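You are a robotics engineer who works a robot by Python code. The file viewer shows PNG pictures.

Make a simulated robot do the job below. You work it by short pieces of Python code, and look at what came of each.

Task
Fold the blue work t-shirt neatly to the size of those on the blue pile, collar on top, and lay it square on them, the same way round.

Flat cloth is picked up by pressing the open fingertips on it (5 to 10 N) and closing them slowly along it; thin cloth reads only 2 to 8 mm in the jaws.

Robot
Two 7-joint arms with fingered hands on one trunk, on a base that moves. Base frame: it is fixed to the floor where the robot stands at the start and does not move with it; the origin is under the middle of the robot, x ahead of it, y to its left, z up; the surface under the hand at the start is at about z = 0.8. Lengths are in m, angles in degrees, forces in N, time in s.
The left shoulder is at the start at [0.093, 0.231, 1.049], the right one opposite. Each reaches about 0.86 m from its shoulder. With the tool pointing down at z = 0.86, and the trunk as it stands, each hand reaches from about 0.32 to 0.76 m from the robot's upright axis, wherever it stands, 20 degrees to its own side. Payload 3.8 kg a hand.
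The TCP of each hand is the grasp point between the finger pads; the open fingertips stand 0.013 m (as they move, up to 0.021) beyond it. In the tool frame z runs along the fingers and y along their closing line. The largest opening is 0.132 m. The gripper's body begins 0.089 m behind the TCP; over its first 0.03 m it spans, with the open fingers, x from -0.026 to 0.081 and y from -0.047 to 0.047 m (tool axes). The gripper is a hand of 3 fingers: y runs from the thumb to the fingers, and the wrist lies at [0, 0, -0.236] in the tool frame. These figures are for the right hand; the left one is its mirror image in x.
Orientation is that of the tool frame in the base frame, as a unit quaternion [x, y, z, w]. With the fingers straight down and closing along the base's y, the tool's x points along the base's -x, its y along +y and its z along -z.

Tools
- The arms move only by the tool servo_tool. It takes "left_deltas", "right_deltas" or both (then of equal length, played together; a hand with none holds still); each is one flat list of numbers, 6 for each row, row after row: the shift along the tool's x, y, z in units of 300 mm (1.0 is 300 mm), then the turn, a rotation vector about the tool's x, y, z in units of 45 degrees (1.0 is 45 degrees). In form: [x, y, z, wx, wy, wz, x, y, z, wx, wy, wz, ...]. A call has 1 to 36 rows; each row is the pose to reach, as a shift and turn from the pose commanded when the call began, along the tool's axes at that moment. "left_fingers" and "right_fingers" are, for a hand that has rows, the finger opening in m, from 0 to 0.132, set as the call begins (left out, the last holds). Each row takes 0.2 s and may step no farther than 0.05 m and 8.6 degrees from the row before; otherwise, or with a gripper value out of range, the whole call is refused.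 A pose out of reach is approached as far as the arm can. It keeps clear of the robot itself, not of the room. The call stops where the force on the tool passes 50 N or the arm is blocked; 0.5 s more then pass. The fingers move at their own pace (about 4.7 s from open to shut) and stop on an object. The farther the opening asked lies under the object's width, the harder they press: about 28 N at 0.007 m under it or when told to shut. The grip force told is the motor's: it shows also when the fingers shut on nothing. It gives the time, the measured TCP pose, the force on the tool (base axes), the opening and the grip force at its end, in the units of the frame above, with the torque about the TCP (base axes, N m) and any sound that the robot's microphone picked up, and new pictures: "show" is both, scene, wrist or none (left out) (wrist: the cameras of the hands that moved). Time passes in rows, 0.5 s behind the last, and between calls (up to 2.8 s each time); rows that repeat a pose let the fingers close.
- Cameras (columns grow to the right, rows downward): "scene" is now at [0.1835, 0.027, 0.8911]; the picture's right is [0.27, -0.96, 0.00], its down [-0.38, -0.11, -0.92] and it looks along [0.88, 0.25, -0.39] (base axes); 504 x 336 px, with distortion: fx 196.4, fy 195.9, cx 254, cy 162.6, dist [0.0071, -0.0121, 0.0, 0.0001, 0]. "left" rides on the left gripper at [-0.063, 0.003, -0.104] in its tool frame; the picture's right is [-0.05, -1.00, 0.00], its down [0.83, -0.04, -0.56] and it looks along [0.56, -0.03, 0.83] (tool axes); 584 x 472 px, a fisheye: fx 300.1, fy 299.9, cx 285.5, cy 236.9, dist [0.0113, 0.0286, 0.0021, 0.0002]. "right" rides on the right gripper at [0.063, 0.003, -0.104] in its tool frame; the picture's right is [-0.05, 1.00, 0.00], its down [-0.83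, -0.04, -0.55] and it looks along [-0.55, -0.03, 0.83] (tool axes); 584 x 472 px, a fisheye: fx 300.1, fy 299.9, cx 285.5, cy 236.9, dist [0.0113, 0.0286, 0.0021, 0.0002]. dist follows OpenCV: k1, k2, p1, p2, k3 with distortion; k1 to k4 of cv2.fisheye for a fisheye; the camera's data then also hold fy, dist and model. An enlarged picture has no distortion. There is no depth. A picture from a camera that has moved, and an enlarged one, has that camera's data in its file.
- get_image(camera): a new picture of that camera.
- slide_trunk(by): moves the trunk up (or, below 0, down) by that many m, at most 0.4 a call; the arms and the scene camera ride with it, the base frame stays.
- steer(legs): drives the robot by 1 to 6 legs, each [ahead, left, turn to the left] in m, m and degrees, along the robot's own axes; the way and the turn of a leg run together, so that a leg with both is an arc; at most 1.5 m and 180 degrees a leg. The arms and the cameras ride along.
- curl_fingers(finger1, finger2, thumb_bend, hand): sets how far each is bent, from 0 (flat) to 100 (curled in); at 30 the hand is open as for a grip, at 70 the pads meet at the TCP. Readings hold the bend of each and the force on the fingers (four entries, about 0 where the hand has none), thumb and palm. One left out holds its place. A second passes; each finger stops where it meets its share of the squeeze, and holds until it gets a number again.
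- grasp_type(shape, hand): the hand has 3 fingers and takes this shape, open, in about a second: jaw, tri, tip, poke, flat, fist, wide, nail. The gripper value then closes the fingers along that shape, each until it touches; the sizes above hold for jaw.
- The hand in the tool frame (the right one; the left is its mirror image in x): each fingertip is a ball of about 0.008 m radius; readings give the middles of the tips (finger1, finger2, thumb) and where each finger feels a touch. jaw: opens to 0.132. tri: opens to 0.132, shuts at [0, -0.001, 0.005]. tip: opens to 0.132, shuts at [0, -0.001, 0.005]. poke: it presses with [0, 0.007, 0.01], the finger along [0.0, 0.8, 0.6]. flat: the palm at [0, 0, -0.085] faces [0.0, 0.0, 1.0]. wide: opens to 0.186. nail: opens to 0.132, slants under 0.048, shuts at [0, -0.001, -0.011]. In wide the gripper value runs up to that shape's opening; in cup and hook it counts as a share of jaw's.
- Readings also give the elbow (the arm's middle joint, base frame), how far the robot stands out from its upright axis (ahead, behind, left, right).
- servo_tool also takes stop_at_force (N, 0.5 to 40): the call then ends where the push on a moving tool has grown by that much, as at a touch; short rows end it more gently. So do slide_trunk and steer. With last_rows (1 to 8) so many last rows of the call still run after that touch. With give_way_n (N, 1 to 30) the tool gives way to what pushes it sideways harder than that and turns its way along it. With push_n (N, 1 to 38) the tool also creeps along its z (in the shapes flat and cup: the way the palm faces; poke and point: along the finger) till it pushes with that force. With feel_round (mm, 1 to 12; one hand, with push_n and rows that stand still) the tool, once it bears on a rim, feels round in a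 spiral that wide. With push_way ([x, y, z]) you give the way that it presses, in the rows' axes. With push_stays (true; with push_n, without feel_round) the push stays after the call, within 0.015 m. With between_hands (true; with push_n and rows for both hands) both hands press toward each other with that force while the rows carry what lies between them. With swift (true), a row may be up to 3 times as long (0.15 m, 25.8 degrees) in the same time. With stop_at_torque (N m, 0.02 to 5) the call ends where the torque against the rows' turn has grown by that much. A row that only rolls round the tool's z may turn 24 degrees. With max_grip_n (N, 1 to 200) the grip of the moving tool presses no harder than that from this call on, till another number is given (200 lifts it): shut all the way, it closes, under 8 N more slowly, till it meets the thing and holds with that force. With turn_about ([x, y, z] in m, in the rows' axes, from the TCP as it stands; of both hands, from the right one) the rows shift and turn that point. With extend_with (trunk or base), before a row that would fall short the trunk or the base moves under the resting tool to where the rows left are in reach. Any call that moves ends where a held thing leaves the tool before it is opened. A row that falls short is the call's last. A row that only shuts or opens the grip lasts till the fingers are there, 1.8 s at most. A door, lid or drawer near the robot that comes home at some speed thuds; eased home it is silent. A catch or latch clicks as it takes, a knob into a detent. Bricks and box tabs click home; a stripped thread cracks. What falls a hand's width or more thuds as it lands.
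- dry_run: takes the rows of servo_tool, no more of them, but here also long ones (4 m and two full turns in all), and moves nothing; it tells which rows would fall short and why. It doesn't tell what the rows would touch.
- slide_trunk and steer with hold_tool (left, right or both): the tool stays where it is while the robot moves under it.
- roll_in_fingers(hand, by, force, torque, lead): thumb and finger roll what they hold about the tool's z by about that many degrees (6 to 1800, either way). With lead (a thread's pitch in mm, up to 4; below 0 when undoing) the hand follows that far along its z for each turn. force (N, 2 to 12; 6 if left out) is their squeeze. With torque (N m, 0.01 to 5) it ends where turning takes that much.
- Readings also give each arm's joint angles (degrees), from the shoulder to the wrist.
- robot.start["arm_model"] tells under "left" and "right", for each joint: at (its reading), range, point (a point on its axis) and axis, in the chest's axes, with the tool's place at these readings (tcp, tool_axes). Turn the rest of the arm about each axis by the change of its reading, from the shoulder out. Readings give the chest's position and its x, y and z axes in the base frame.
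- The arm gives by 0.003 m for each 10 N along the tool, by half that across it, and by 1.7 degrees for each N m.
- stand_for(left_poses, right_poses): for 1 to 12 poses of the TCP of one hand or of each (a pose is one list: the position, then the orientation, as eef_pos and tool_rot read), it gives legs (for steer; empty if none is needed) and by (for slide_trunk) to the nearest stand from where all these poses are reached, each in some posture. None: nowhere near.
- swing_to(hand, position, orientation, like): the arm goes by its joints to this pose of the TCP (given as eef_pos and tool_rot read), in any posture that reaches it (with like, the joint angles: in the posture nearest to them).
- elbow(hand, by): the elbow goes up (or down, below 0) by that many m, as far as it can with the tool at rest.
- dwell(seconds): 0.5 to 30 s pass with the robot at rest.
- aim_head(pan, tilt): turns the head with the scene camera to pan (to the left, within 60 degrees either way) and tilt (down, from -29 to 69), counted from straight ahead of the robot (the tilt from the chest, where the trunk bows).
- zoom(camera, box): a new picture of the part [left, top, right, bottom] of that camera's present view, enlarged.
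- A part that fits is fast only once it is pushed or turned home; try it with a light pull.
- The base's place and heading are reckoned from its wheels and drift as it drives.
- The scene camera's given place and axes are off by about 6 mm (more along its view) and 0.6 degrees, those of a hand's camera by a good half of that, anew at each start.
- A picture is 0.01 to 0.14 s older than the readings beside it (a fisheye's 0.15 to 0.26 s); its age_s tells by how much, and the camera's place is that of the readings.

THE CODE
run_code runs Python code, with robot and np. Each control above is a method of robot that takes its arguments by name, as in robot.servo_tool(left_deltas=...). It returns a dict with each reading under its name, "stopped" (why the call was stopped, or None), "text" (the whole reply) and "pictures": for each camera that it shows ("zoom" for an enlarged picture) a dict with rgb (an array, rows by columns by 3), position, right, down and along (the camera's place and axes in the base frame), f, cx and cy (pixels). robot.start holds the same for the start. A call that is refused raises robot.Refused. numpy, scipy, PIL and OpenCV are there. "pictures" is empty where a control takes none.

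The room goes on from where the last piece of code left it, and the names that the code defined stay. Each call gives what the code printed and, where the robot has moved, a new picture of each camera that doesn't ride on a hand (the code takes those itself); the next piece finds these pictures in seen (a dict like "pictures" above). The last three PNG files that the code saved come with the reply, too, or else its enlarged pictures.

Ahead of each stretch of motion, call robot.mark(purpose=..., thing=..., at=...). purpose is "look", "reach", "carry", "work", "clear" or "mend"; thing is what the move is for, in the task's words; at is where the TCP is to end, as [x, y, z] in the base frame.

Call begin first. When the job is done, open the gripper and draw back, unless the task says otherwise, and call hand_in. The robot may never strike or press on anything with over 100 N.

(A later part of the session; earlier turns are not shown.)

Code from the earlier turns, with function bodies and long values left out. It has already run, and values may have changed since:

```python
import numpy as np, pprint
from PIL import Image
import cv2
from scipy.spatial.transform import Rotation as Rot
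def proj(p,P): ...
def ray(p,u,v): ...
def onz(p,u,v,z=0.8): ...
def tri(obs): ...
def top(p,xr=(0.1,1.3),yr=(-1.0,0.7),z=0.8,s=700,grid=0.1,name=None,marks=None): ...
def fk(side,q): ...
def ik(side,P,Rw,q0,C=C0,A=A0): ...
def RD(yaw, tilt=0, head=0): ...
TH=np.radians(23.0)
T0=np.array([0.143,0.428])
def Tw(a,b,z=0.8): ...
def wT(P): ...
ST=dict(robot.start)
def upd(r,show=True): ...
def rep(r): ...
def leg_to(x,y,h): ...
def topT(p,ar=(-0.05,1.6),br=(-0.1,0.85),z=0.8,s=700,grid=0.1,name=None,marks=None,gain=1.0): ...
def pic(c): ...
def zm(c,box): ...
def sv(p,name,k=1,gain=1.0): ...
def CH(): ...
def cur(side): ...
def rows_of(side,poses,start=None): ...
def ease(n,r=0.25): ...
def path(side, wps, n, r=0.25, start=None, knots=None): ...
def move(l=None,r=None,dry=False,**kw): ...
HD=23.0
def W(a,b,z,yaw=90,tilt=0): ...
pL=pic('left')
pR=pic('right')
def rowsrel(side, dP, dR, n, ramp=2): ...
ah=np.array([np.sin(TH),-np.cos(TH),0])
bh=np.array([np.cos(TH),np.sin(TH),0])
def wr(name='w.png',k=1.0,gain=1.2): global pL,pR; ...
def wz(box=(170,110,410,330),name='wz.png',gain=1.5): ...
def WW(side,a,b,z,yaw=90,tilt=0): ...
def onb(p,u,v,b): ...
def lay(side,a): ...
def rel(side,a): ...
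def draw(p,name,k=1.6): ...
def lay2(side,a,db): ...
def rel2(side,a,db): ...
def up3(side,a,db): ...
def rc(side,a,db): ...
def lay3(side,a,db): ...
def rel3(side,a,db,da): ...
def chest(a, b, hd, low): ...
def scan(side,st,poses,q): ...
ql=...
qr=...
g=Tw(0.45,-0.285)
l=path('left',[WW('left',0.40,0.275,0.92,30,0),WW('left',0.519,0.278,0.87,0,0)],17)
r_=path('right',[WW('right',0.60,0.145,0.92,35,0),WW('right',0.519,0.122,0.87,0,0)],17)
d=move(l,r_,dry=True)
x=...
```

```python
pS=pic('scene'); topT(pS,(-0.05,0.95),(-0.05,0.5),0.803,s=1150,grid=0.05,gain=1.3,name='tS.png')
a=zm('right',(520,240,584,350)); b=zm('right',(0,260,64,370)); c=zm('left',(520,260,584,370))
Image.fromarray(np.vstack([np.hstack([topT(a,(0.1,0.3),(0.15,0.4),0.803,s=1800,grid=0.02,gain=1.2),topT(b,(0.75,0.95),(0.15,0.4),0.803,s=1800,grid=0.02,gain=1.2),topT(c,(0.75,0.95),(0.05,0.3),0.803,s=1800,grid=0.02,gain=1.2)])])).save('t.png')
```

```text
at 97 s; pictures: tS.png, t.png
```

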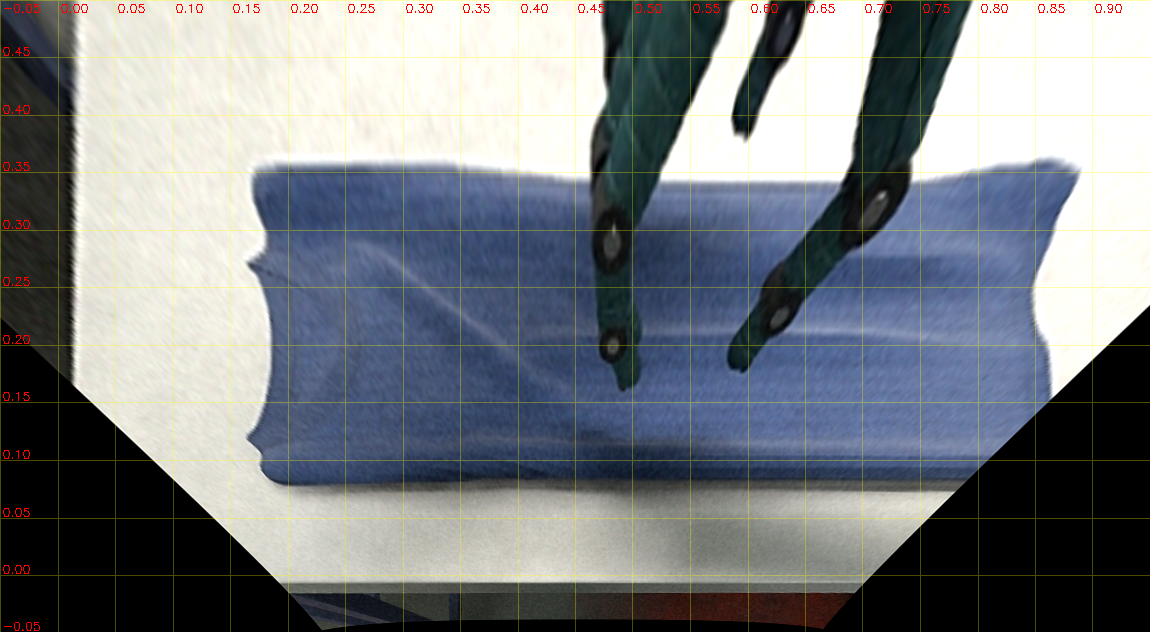

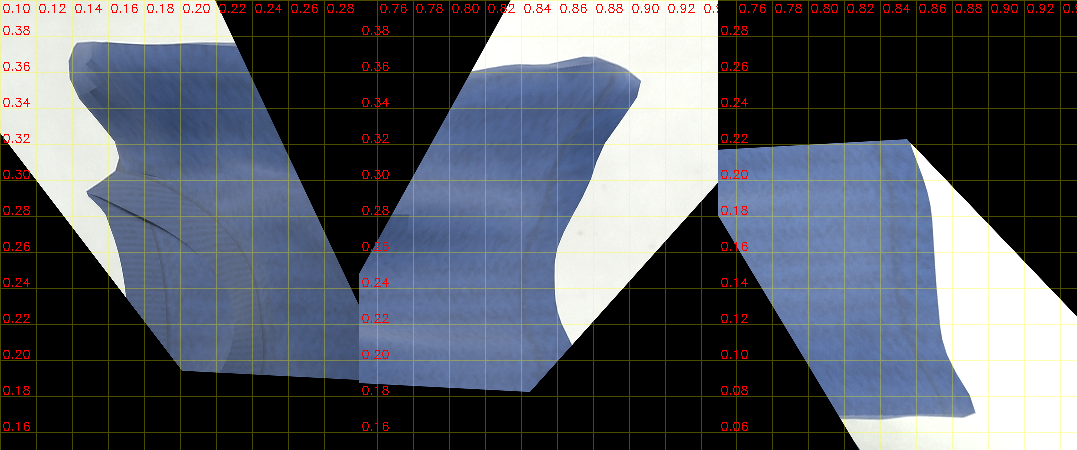

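```python
def RB(yaw,tilt,roll):  # roll: lean about the table's depth axis (deg), + lowers the right side
    return Rot.from_rotvec(bh*np.radians(roll)).as_matrix()@RD(yaw,tilt,HD)
l=path('left',[(Tw(0.520,0.281,0.820),RB(0,0,0.7))],5); r_=path('right',[(Tw(0.520,0.126,0.826),RB(0,0,0.7))],5)
x=move(l,r_)
x=upd(robot.servo_tool(left_deltas=[0.]*6*6,right_deltas=[0.]*6*6,push_n=5))
for s in('left','right'): print(np.dot(x[s+'_wrist_torque'],ah),np.dot(x[s+'_wrist_torque'],bh))
if min(x['left_force'][2],x['right_force'][2])>2.5:
    robot.mark(purpose='mend',thing='blue work t-shirt',at=Tw(0.52,0.231,0.815).tolist())
    x=upd(robot.servo_tool(left_deltas=rowsrel('left',-0.05*bh,[0,0,0],10,10),right_deltas=rowsrel('right',-0.05*bh,[0,0,0],10,10),push_n=5))
wr()
Image.fromarray(np.vstack([topT(p,(0.1,0.9),(-0.05,0.35),0.808,s=1400,grid=0.05,gain=1.3) for p in(pL,pR)])).save('t.png')
pS=pic('scene'); topT(pS,(-0.05,0.95),(-0.05,0.5),0.803,s=1150,grid=0.05,gain=1.3,name='tS.png')
```

```text
t 98.2 stopped None
  left abz [0.5199 0.2808 0.8196] F [-0.2, -0.1, 0.9] w 0.0554 g 0.1 q [97.8, 5.2, -77.9, 34.5, -93.7, 80.2, -40.8] elb [0.32 0.07 1.11]
  right abz [0.5202 0.1252 0.8264] F [0.1, -0.1, 0.3] w 0.0551 g 0.1 q [81.6, 43.9, -72.7, 108.7, 76.0, -85.1, -8.5] elb [0.81 0.05 1.09]
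t 99.7 stopped None
  left abz [0.5197 0.2807 0.816 ] F [-0.1, 0.4, 4.1] w 0.0551 g 0.1 q [97.5, 4.8, -78.1, 33.9, -93.9, 79.8, -41.1] elb [0.32 0.07 1.11]
  right abz [0.5195 0.1251 0.8209] F [0.2, -0.4, 4.5] w 0.0554 g 0.0 q [81.1, 43.6, -73.0, 108.4, 75.4, -84.6, -8.7] elb [0.81 0.05 1.09]
0.03655622752877357 0.06052802845677809
0.0379466534935125 0.038210620102836546
t 102.2 stopped None
  left abz [0.5202 0.2317 0.8158] F [1.7, 0.4, 5.8] w 0.0554 g 0.0 q [95.6, 13.8, -79.9, 58.8, -96.0, 79.9, -25.2] elb [0.27 0.08 1.11]
  right abz [0.5196 0.0765 0.8207] F [1.1, 0.9, 4.7] w 0.0551 g 0.0 q [79.3, 44.8, -73.7, 118.5, 72.7, -86.0, 0.0] elb [0.82 0.05 1.08]
at 102 s; pictures: scene, w.png, t.png, tS.png
```

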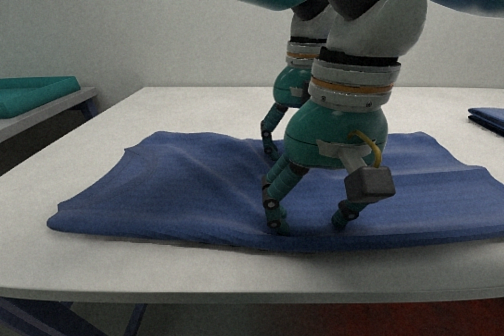

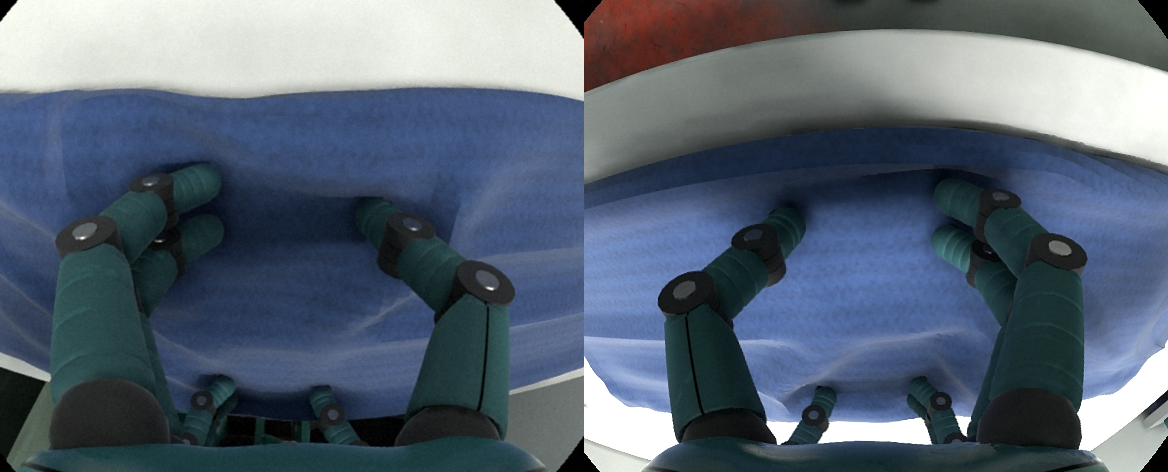

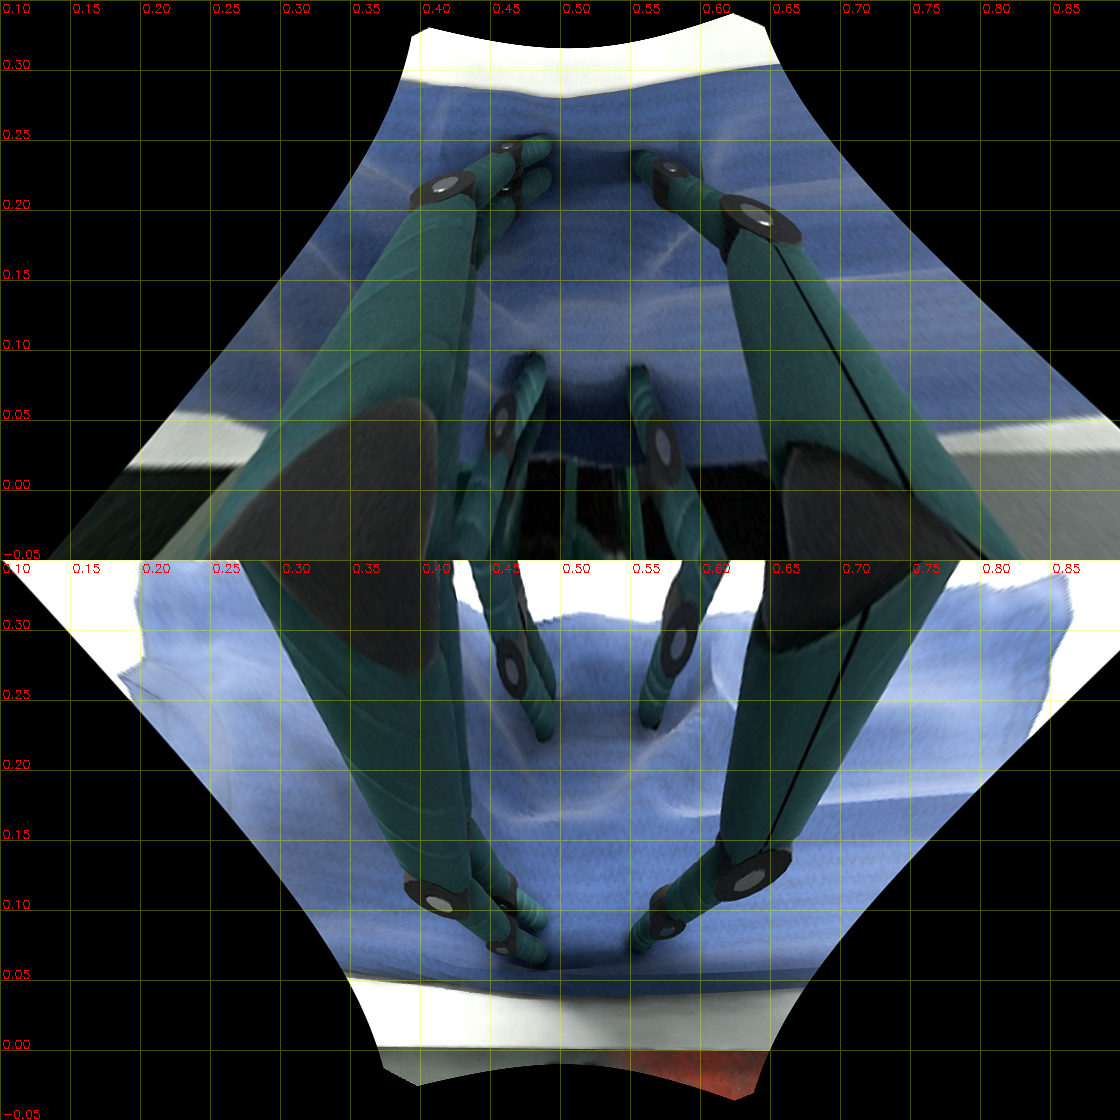

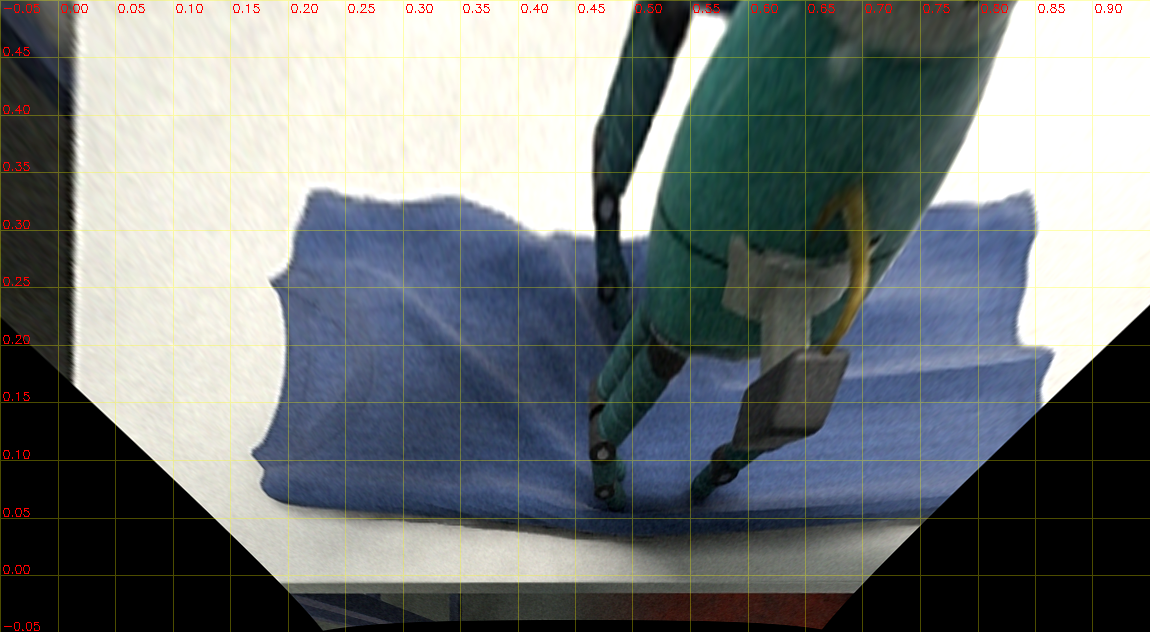

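```python
a=zm('left',(0,40,300,220)); b=zm('left',(284,40,584,220))
Image.fromarray(np.clip(np.hstack([a['rgb'],b['rgb']])*1.8,0,255).astype('u1')).save('z0.png')
a=zm('right',(0,330,120,440)); b=zm('right',(464,310,584,440))
Image.fromarray(np.clip(np.hstack([a['rgb'],b['rgb']])*1.3,0,255).astype('u1')).save('z1.png')
c=zm('scene',(40,110,290,260)); sv(c,'z2.png',2,1.9)
```

```text
at 102 s; pictures: z0.png, z1.png, z2.png
```

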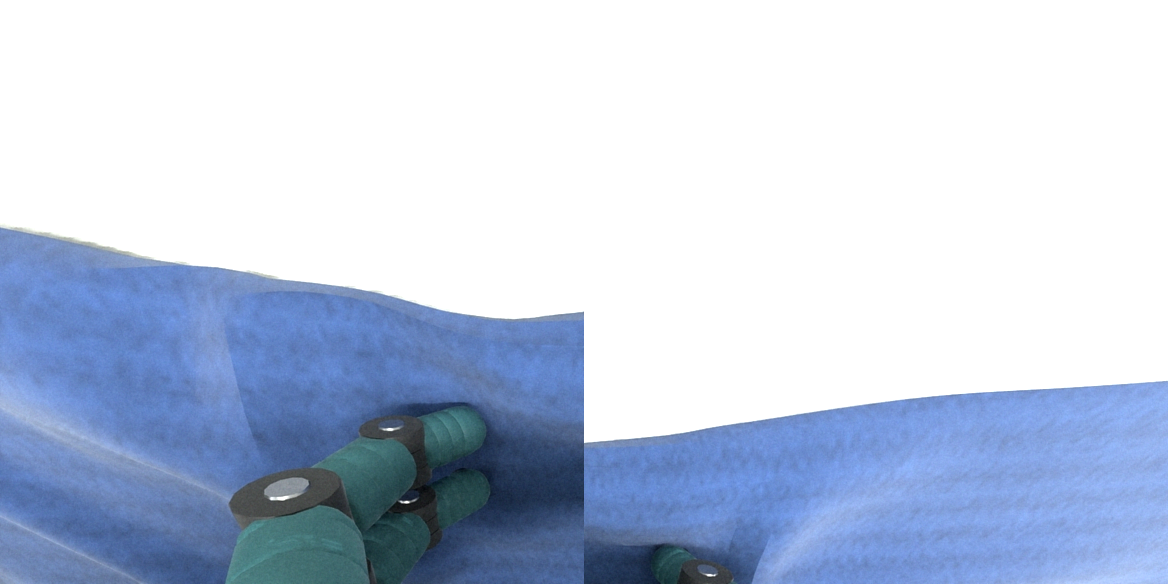

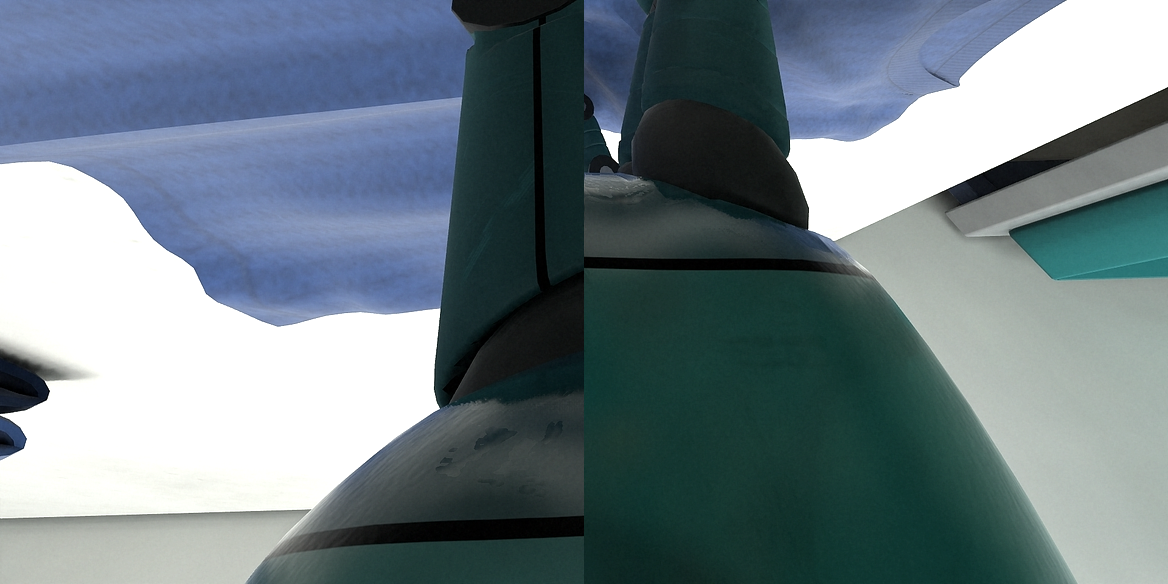

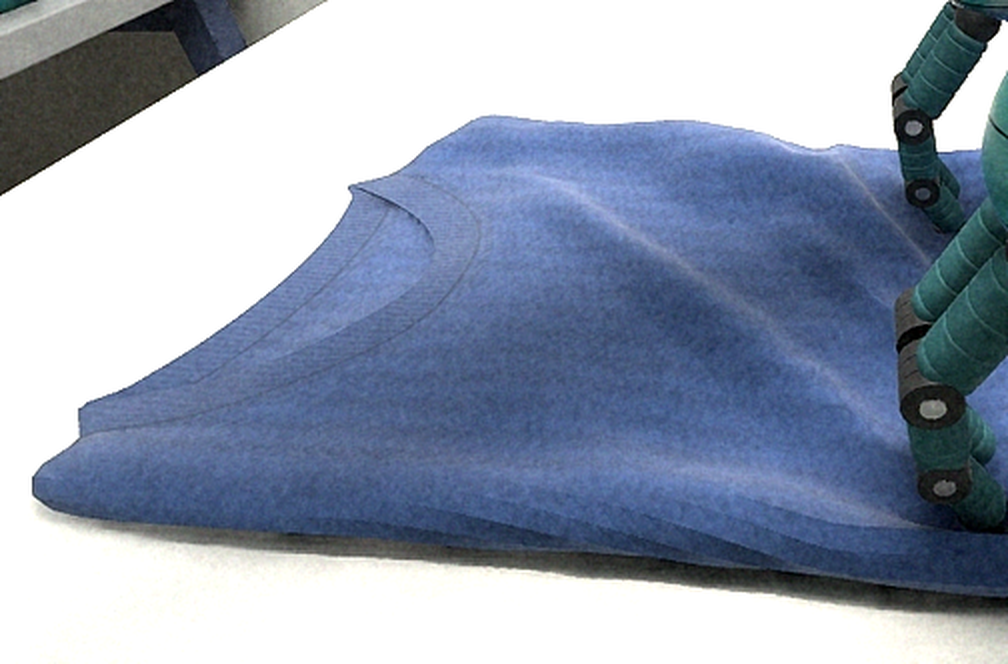

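```python
robot.mark(purpose='work',thing='blue work t-shirt',at=Tw(0.52,0.231,0.815).tolist())
x=upd(robot.servo_tool(left_deltas=[0.]*6*11,right_deltas=[0.]*6*11,push_n=8,left_fingers=0,right_fingers=0))
for s in('left','right'): print(x[s+'_fingertips'])
wr();wz((150,50,450,330))
```

```text
t 107.3 stopped None
  left abz [0.5207 0.2308 0.8151] F [-0.1, 0.6, 7.8] w 0.0067 g 28.3 q [95.4, 13.8, -79.8, 58.8, -96.0, 79.7, -25.2] elb [0.27 0.08 1.11]
  right abz [0.519  0.0759 0.8203] F [0.7, 0.9, 7.4] w 0.0038 g 28.3 q [79.2, 44.7, -73.8, 118.5, 72.6, -86.0, 0.0] elb [0.82 0.05 1.08]
[[-0.0123, 0.01, 0.004], [0.0126, 0.01, 0.0044], [-0.0006, -0.0087, 0.0025]]
[[0.0118, 0.0098, 0.0059], [-0.0117, 0.0115, 0.0045], [0.0001, -0.0095, 0.0046]]
at 108 s; pictures: scene, w.png, wz.png
```

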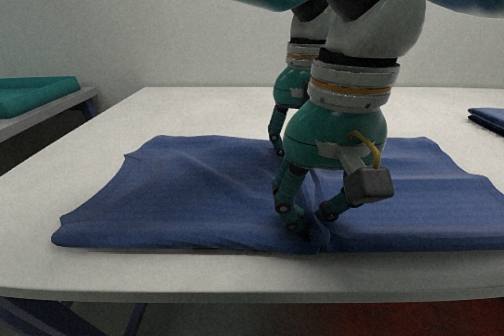

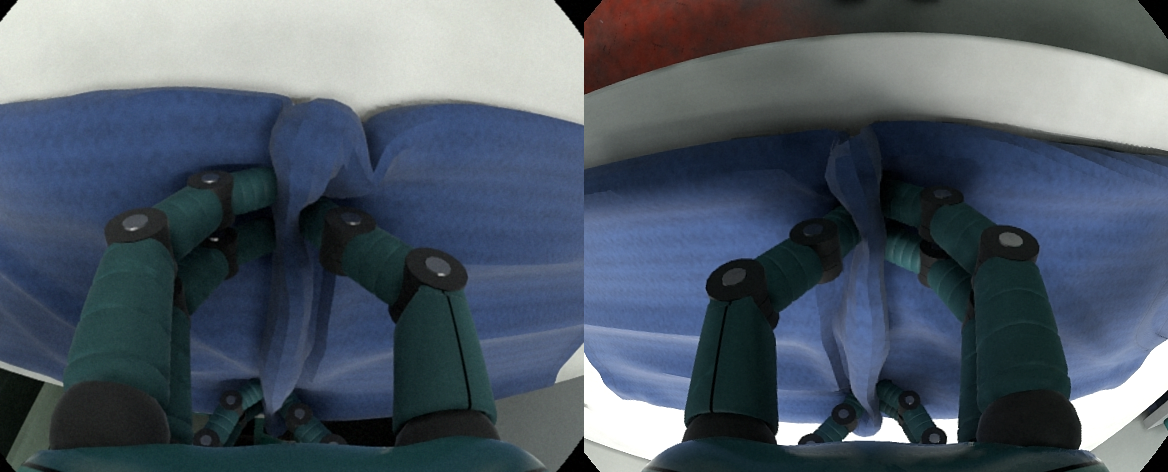

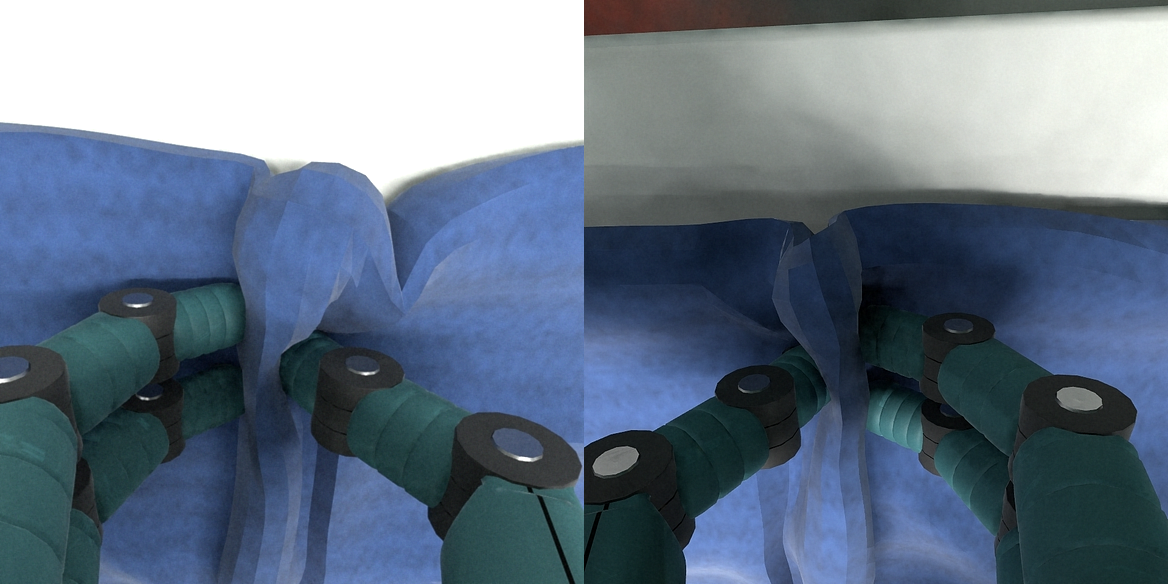

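```python
robot.mark(purpose='work',thing='blue work t-shirt',at=Tw(0.27,0.26,1.2).tolist())
l=path('left',[WW('left',0.505,0.240,0.86,0,0),WW('left',0.435,0.262,0.96,0,0)],11); r_=path('right',[WW('right',0.504,0.083,0.86,0,0),WW('right',0.434,0.104,0.96,0,0)],11)
x=move(l,r_); wr();wz((130,20,470,330))
```

```text
t 110.5 stopped None
  left abz [0.4349 0.2627 0.9535] F [-0.5, 0.0, -0.4] w 0.0064 g 27.7 q [103.4, 30.8, -73.3, 69.2, -87.8, 91.3, -29.9] elb [0.19 0.09 1.18]
  right abz [0.4341 0.1035 0.9592] F [0.2, -0.3, -0.2] w 0.0035 g 27.6 q [96.8, 32.7, -64.2, 105.5, 89.1, -98.2, 2.2] elb [0.73 0.09 1.15]
at 111 s; pictures: scene, w.png, wz.png
```

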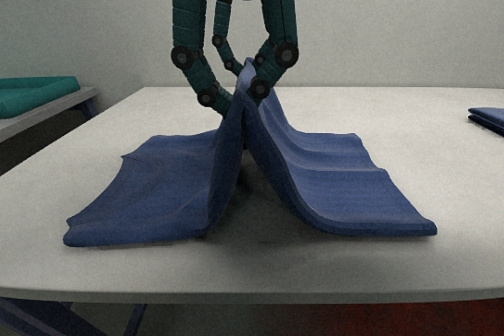

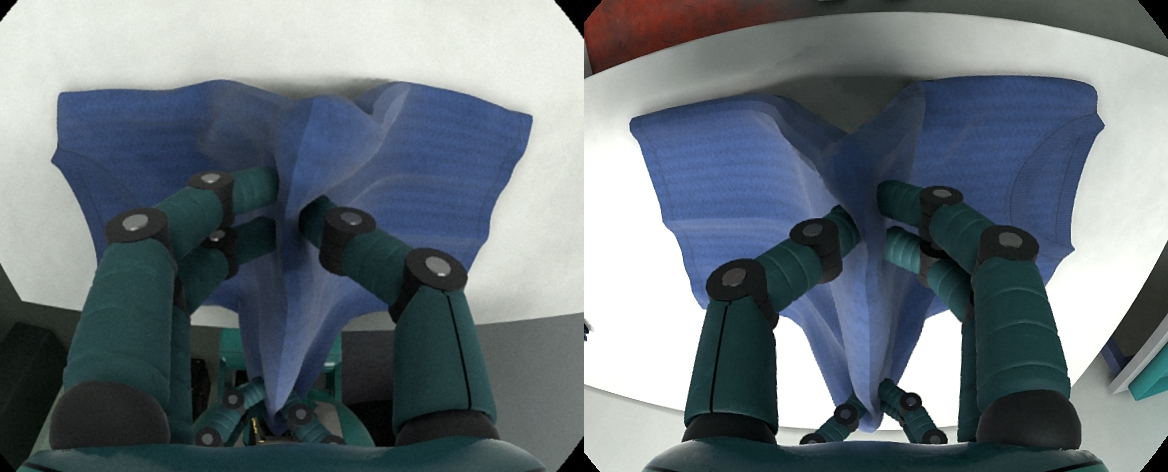

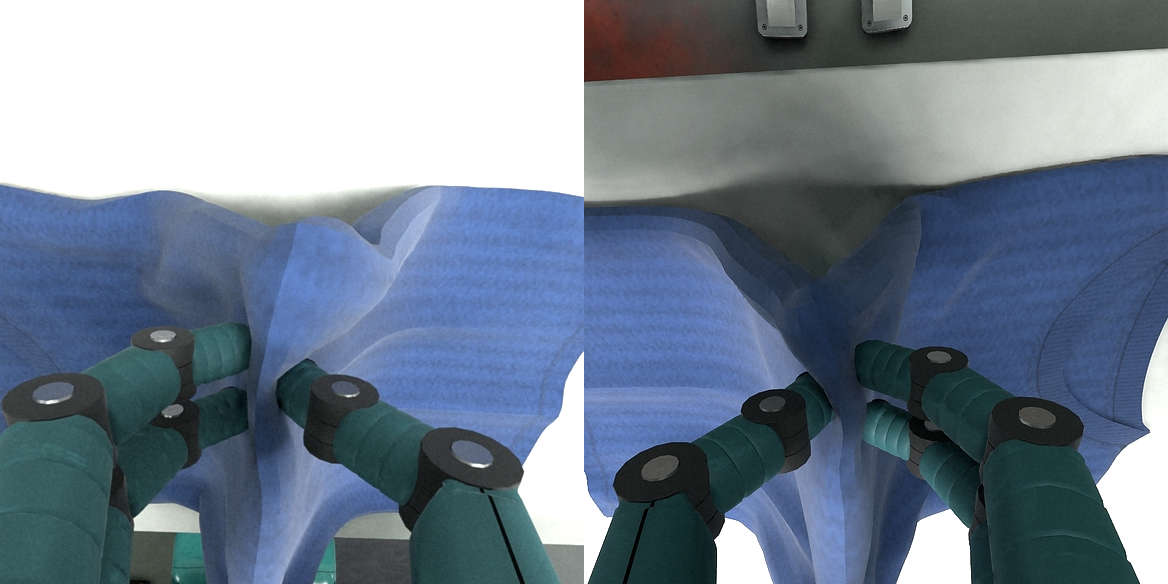

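```python
l=path('left',[WW('left',0.345,0.266,1.07,0,0),WW('left',0.28,0.27,1.195,0,3)],15); r_=path('right',[WW('right',0.344,0.108,1.07,0,2),WW('right',0.279,0.112,1.195,0,6)],15)
d=move(l,r_,dry=True)
if 'every row' in d['text']:
    x=move(l,r_); wr();wz((130,20,470,330))
```

```text
every row is in reach
left fingertips at the last pose, as now bent (base frame): [[0.507, 0.291, 1.188], [0.485, 0.28, 1.186], [0.504, 0.267, 1.188]]
right fingertips at the last pose, as now bent (base frame): [[0.34, 0.22, 1.192], [0.362, 0.231, 1.193], [0.359, 0.208, 1.193]]
t 117.2 stopped None
  left abz [0.2792 0.2692 1.1906] F [-0.1, -0.2, -0.5] w 0.0064 g 28.1 q [125.1, 53.0, -77.5, 65.4, -71.7, 106.4, -47.4] elb [0.11 0.03 1.32]
  right abz [0.2781 0.112  1.1965] F [0.1, -0.2, -0.6] w 0.0035 g 27.9 q [137.4, 10.7, -65.8, 55.7, 107.1, -105.9, -10.7] elb [0.55 0.02 1.34]
at 118 s; pictures: scene, w.png, wz.png
```

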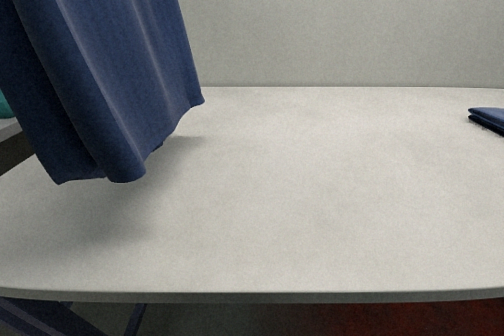

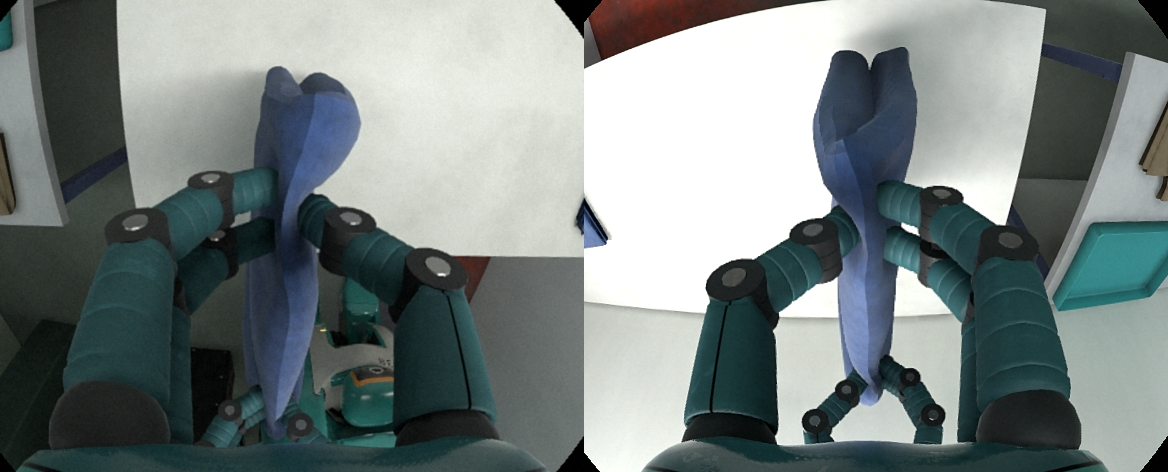

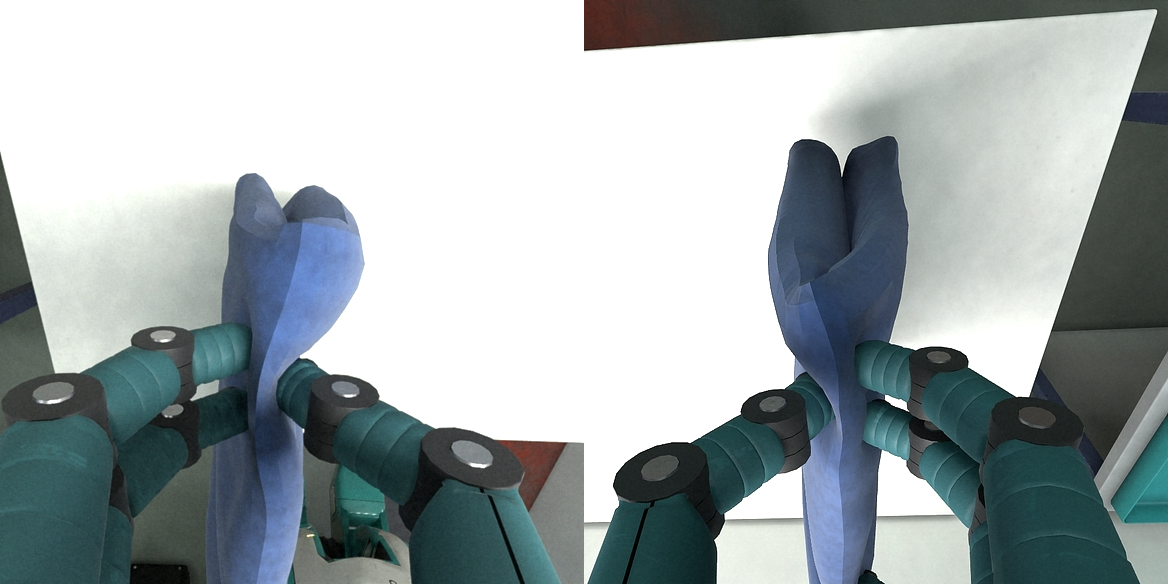

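```python
GAP=0.158
def pair(ac,bc,z,yaw,tl,tr=None):
    tr=tl if tr is None else tr
    d=np.array([-np.sin(np.radians(yaw)),np.cos(np.radians(yaw))])*GAP/2
    return WW('left',ac+d[0],bc+d[1],z,yaw,tl),WW('right',ac-d[0],bc-d[1],z,yaw,tr)
def pairpath(keys,n,r=0.25,knots=None):
    from scipy.interpolate import PchipInterpolator
    K=np.array(keys,float)
    if knots is None:
        d=np.linalg.norm(np.diff(K[:,:3],axis=0),axis=1)+0.002*np.abs(np.diff(K[:,3]))+1e-6; knots=np.r_[0,np.cumsum(d)]/d.sum()
    V=PchipInterpolator(knots,K,axis=0)(np.clip(ease(n,r),0,knots[-1])); ps=[pair(*v) for v in V]
    return [p[0] for p in ps],[p[1] for p in ps]
l,r_=pairpath([(0.279,0.191,1.194,0,3,6),(0.45,0.165,1.21,46,9,10),(0.61,0.135,1.22,93,14,14)],24,r=0.3)
d=move(l,r_,dry=True)
if 'every row' in d['text']:
    robot.mark(purpose='carry',thing='blue work t-shirt',at=Tw(1.10,0.42,0.86).tolist())
    x=move(l,r_); print(x['stands out'],x['robot x, y, heading']); wr()
```

```text
every row is in reach
left fingertips at the last pose, as now bent (base frame): [[0.458, -0.004, 1.209], [0.469, -0.025, 1.209], [0.48, -0.006, 1.215]]
right fingertips at the last pose, as now bent (base frame): [[0.537, -0.167, 1.216], [0.526, -0.146, 1.215], [0.549, -0.148, 1.221]]
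t 125.7 stopped None
  left abz [0.5323 0.1316 1.2152] F [-0.4, -0.2, -0.9] w 0.0061 g 28.3 q [144.7, 31.6, -82.4, 80.0, -63.0, 93.2, 82.7] elb [0.25 0.   1.4 ]
  right abz [0.6896 0.1388 1.2224] F [-0.4, 0.0, -0.3] w 0.0032 g 27.7 q [120.4, 79.9, -59.9, 106.6, 111.0, -107.7, -123.4] elb [ 0.92 -0.05  1.31]
[0.47, 0.28, 0.3, 0.54] [0.0527, -0.0984, 23.0]
at 126 s; pictures: scene, w.png
```

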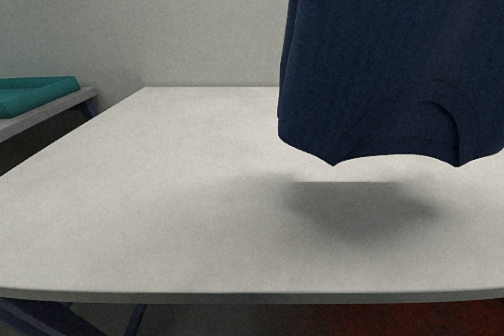

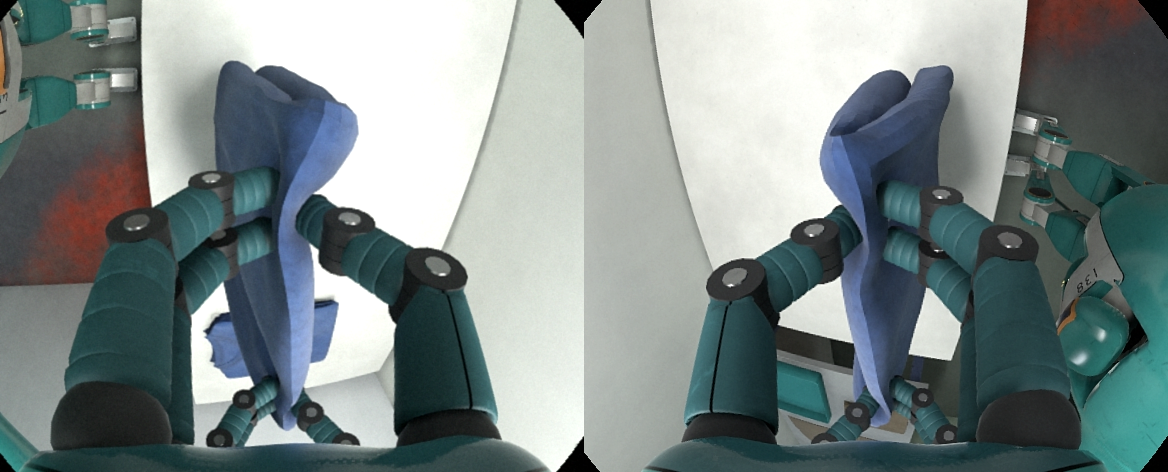

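```python
x=upd(robot.aim_head(pan=-22,tilt=24),False); pS=x['pictures']['scene']
for uv in((10,286),(60,285),(110,284),(145,284)): print('wall',np.round(wT(onz(pL,*uv,0.0)),3))
def vert(p,b,ar,zr,s=1500,grid=0.05,gain=2.0,name=None):
    H=int((zr[1]-zr[0])*s);Wd=int((ar[1]-ar[0])*s); Z=(zr[1]-np.arange(H)/s)[:,None];Aa=(ar[0]+np.arange(Wd)/s)[None,:]
    P=np.stack(np.broadcast_arrays(T0[0]+Aa*np.sin(TH)+b*np.cos(TH),T0[1]-Aa*np.cos(TH)+b*np.sin(TH),Z),-1)
    u,v,ok=proj(p,P); im=cv2.remap(np.ascontiguousarray(p['rgb']),np.where(ok,u,-9).astype('f4'),np.where(ok,v,-9).astype('f4'),cv2.INTER_CUBIC)
    im=np.clip(im*gain,0,255).astype('u1'); ov=im.copy(); tx=[]
    for z in np.arange(np.ceil(zr[0]/grid)*grid,zr[1],grid): r=int((zr[1]-z)*s);cv2.line(ov,(0,r),(Wd,r),(255,255,0),1);tx.append(('%.2f'%z,(2,r-2)))
    for a in np.arange(np.ceil(ar[0]/grid)*grid,ar[1],grid): c=int((a-ar[0])*s);cv2.line(ov,(c,0),(c,H),(255,255,0),1);tx.append(('%.2f'%a,(c+2,12)))
    im=cv2.addWeighted(im,0.7,ov,0.3,0)
    for t,o in tx: cv2.putText(im,t,o,0,0.4,(255,0,0),1)
    if name: Image.fromarray(im).save(name)
    return im
vert(pS,0.118,(0.42,0.82),(0.8,1.15),s=2200,name='v.png')
topT(pS,(0.95,1.7),(-0.1,0.8),0.8,s=900,grid=0.05,name='tS.png')
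```

```text
wall [ 1.617 -1.177  0.   ]
wall [ 1.622 -0.811  0.   ]
wall [ 1.63  -0.485  0.   ]
wall [ 1.644 -0.273  0.   ]
at 128 s; pictures: scene, v.png, tS.png
```

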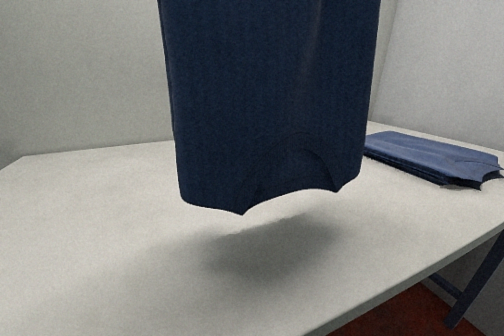

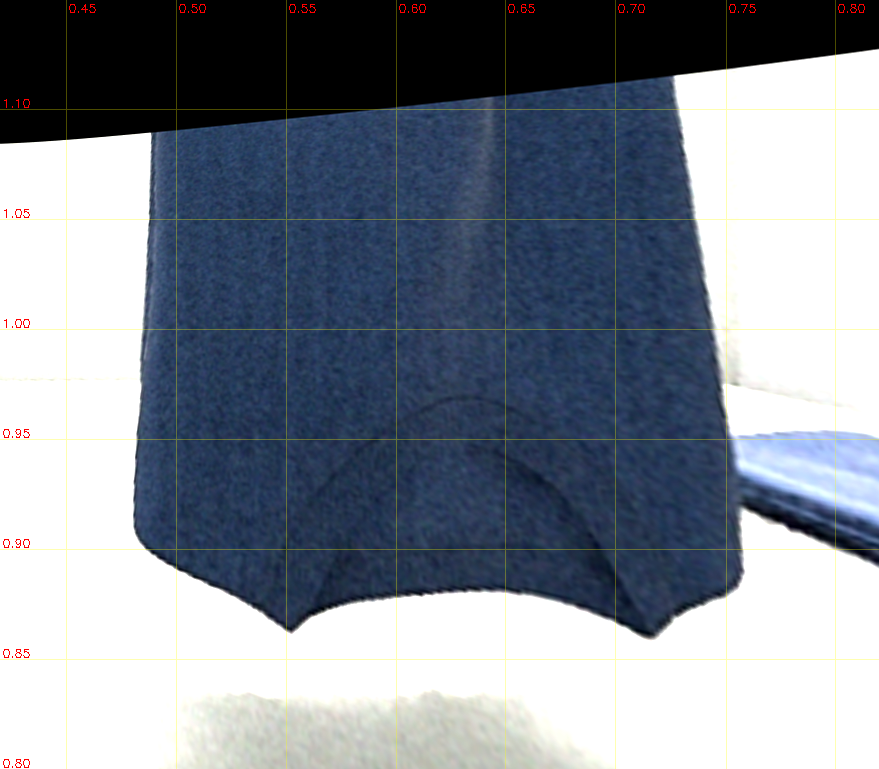

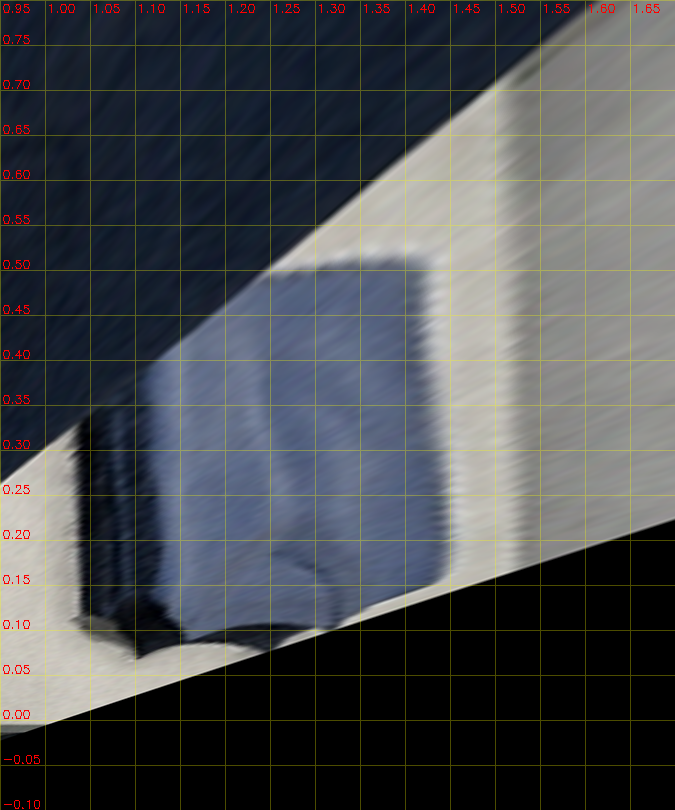

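```python
g=Tw(0.995,-0.355); lg=leg_to(g[0],g[1],23.0); print(lg)
x=upd(robot.steer(legs=[lg])); print(x['robot x, y, heading'],wT(np.r_[x['robot x, y, heading'][:2],0]),x['stands out']); wr()
Image.fromarray(np.hstack([topT(p,(0.95,1.45),(-0.05,0.55),0.826,s=1100,grid=0.05,gain=1.1) for p in (pL,pR)])).save('t.png')
```

```text
[-0.06619754569649092, -0.545729266045217, 0.0]
t 133.2 stopped None
  left abz [1.0826 0.0642 1.2153] F [-0.4, -0.2, -0.9] w 0.0061 g 28.1 q [144.7, 31.6, -82.4, 80.0, -63.0, 93.1, 82.7] elb [ 0.8  -0.06  1.4 ]
  right abz [1.2396 0.0718 1.2226] F [-0.4, -0.4, -0.6] w 0.0032 g 28.3 q [120.4, 79.9, -59.9, 106.7, 111.0, -107.7, -123.3] elb [ 1.47 -0.12  1.31]
[0.2084, -0.6324, 23.2] [ 1.00165716 -0.35413027  0.        ] [0.47, 0.28, 0.3, 0.54]
at 133 s; pictures: scene, w.png, t.png
```

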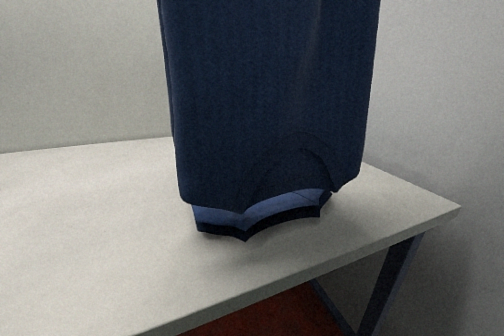

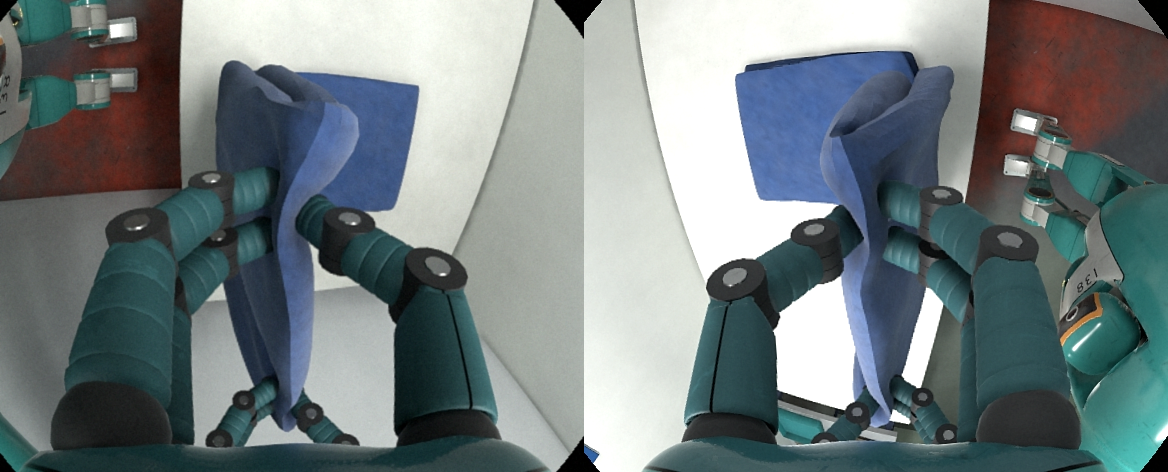

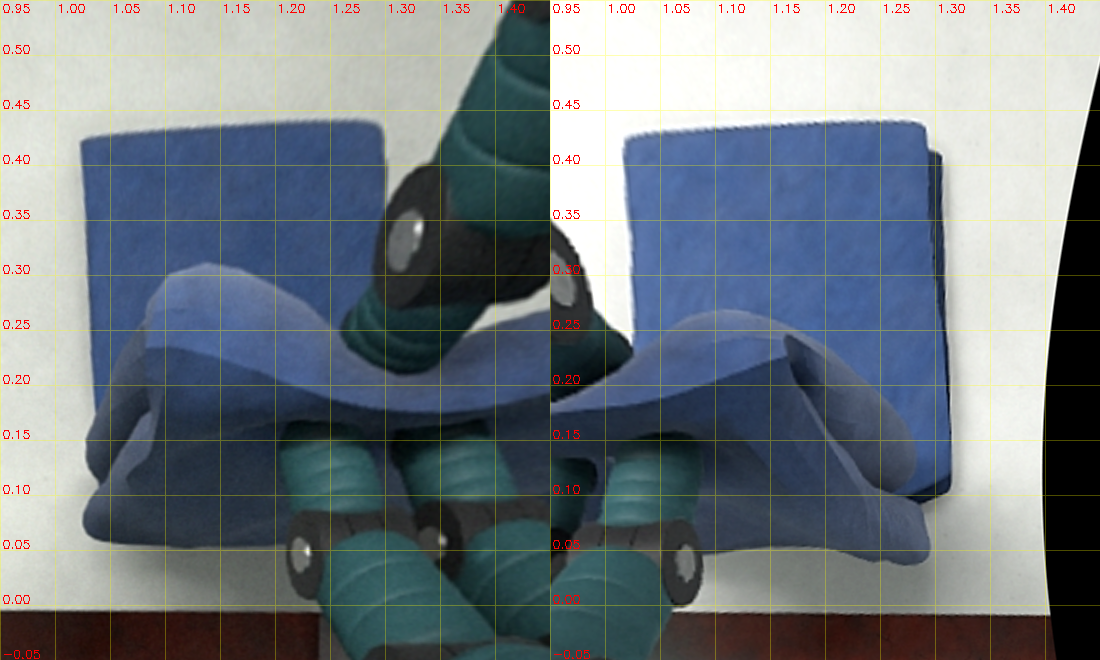

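```python
for nm,p,uv in(('L collar lobe',pL,(233,62)),('L hem lobe',pL,(270,66)),('R collar lobe',pR,(352,67)),('R hem lobe',pR,(308,71))):
    print(nm,np.round(wT(onz(p,*uv,0.895)),3))
a=zm('left',(200,40,370,190)); b=zm('right',(220,40,390,190))
Image.fromarray(np.clip(np.hstack([a['rgb'],b['rgb']])*1.4,0,255).astype('u1')).save('z0.png')
c=zm('scene',(160,140,380,260)); sv(c,'z1.png',2,2.2)
topT(c,(0.95,1.45),(-0.05,0.3),0.826,s=1800,grid=0.05,gain=1.6,name='t.png')
```

```text
L collar lobe [1.027 0.07  0.895]
L hem lobe [1.029 0.12  0.895]
R collar lobe [1.293 0.062 0.895]
R hem lobe [1.284 0.122 0.895]
at 137 s; pictures: z0.png, z1.png, t.png
```

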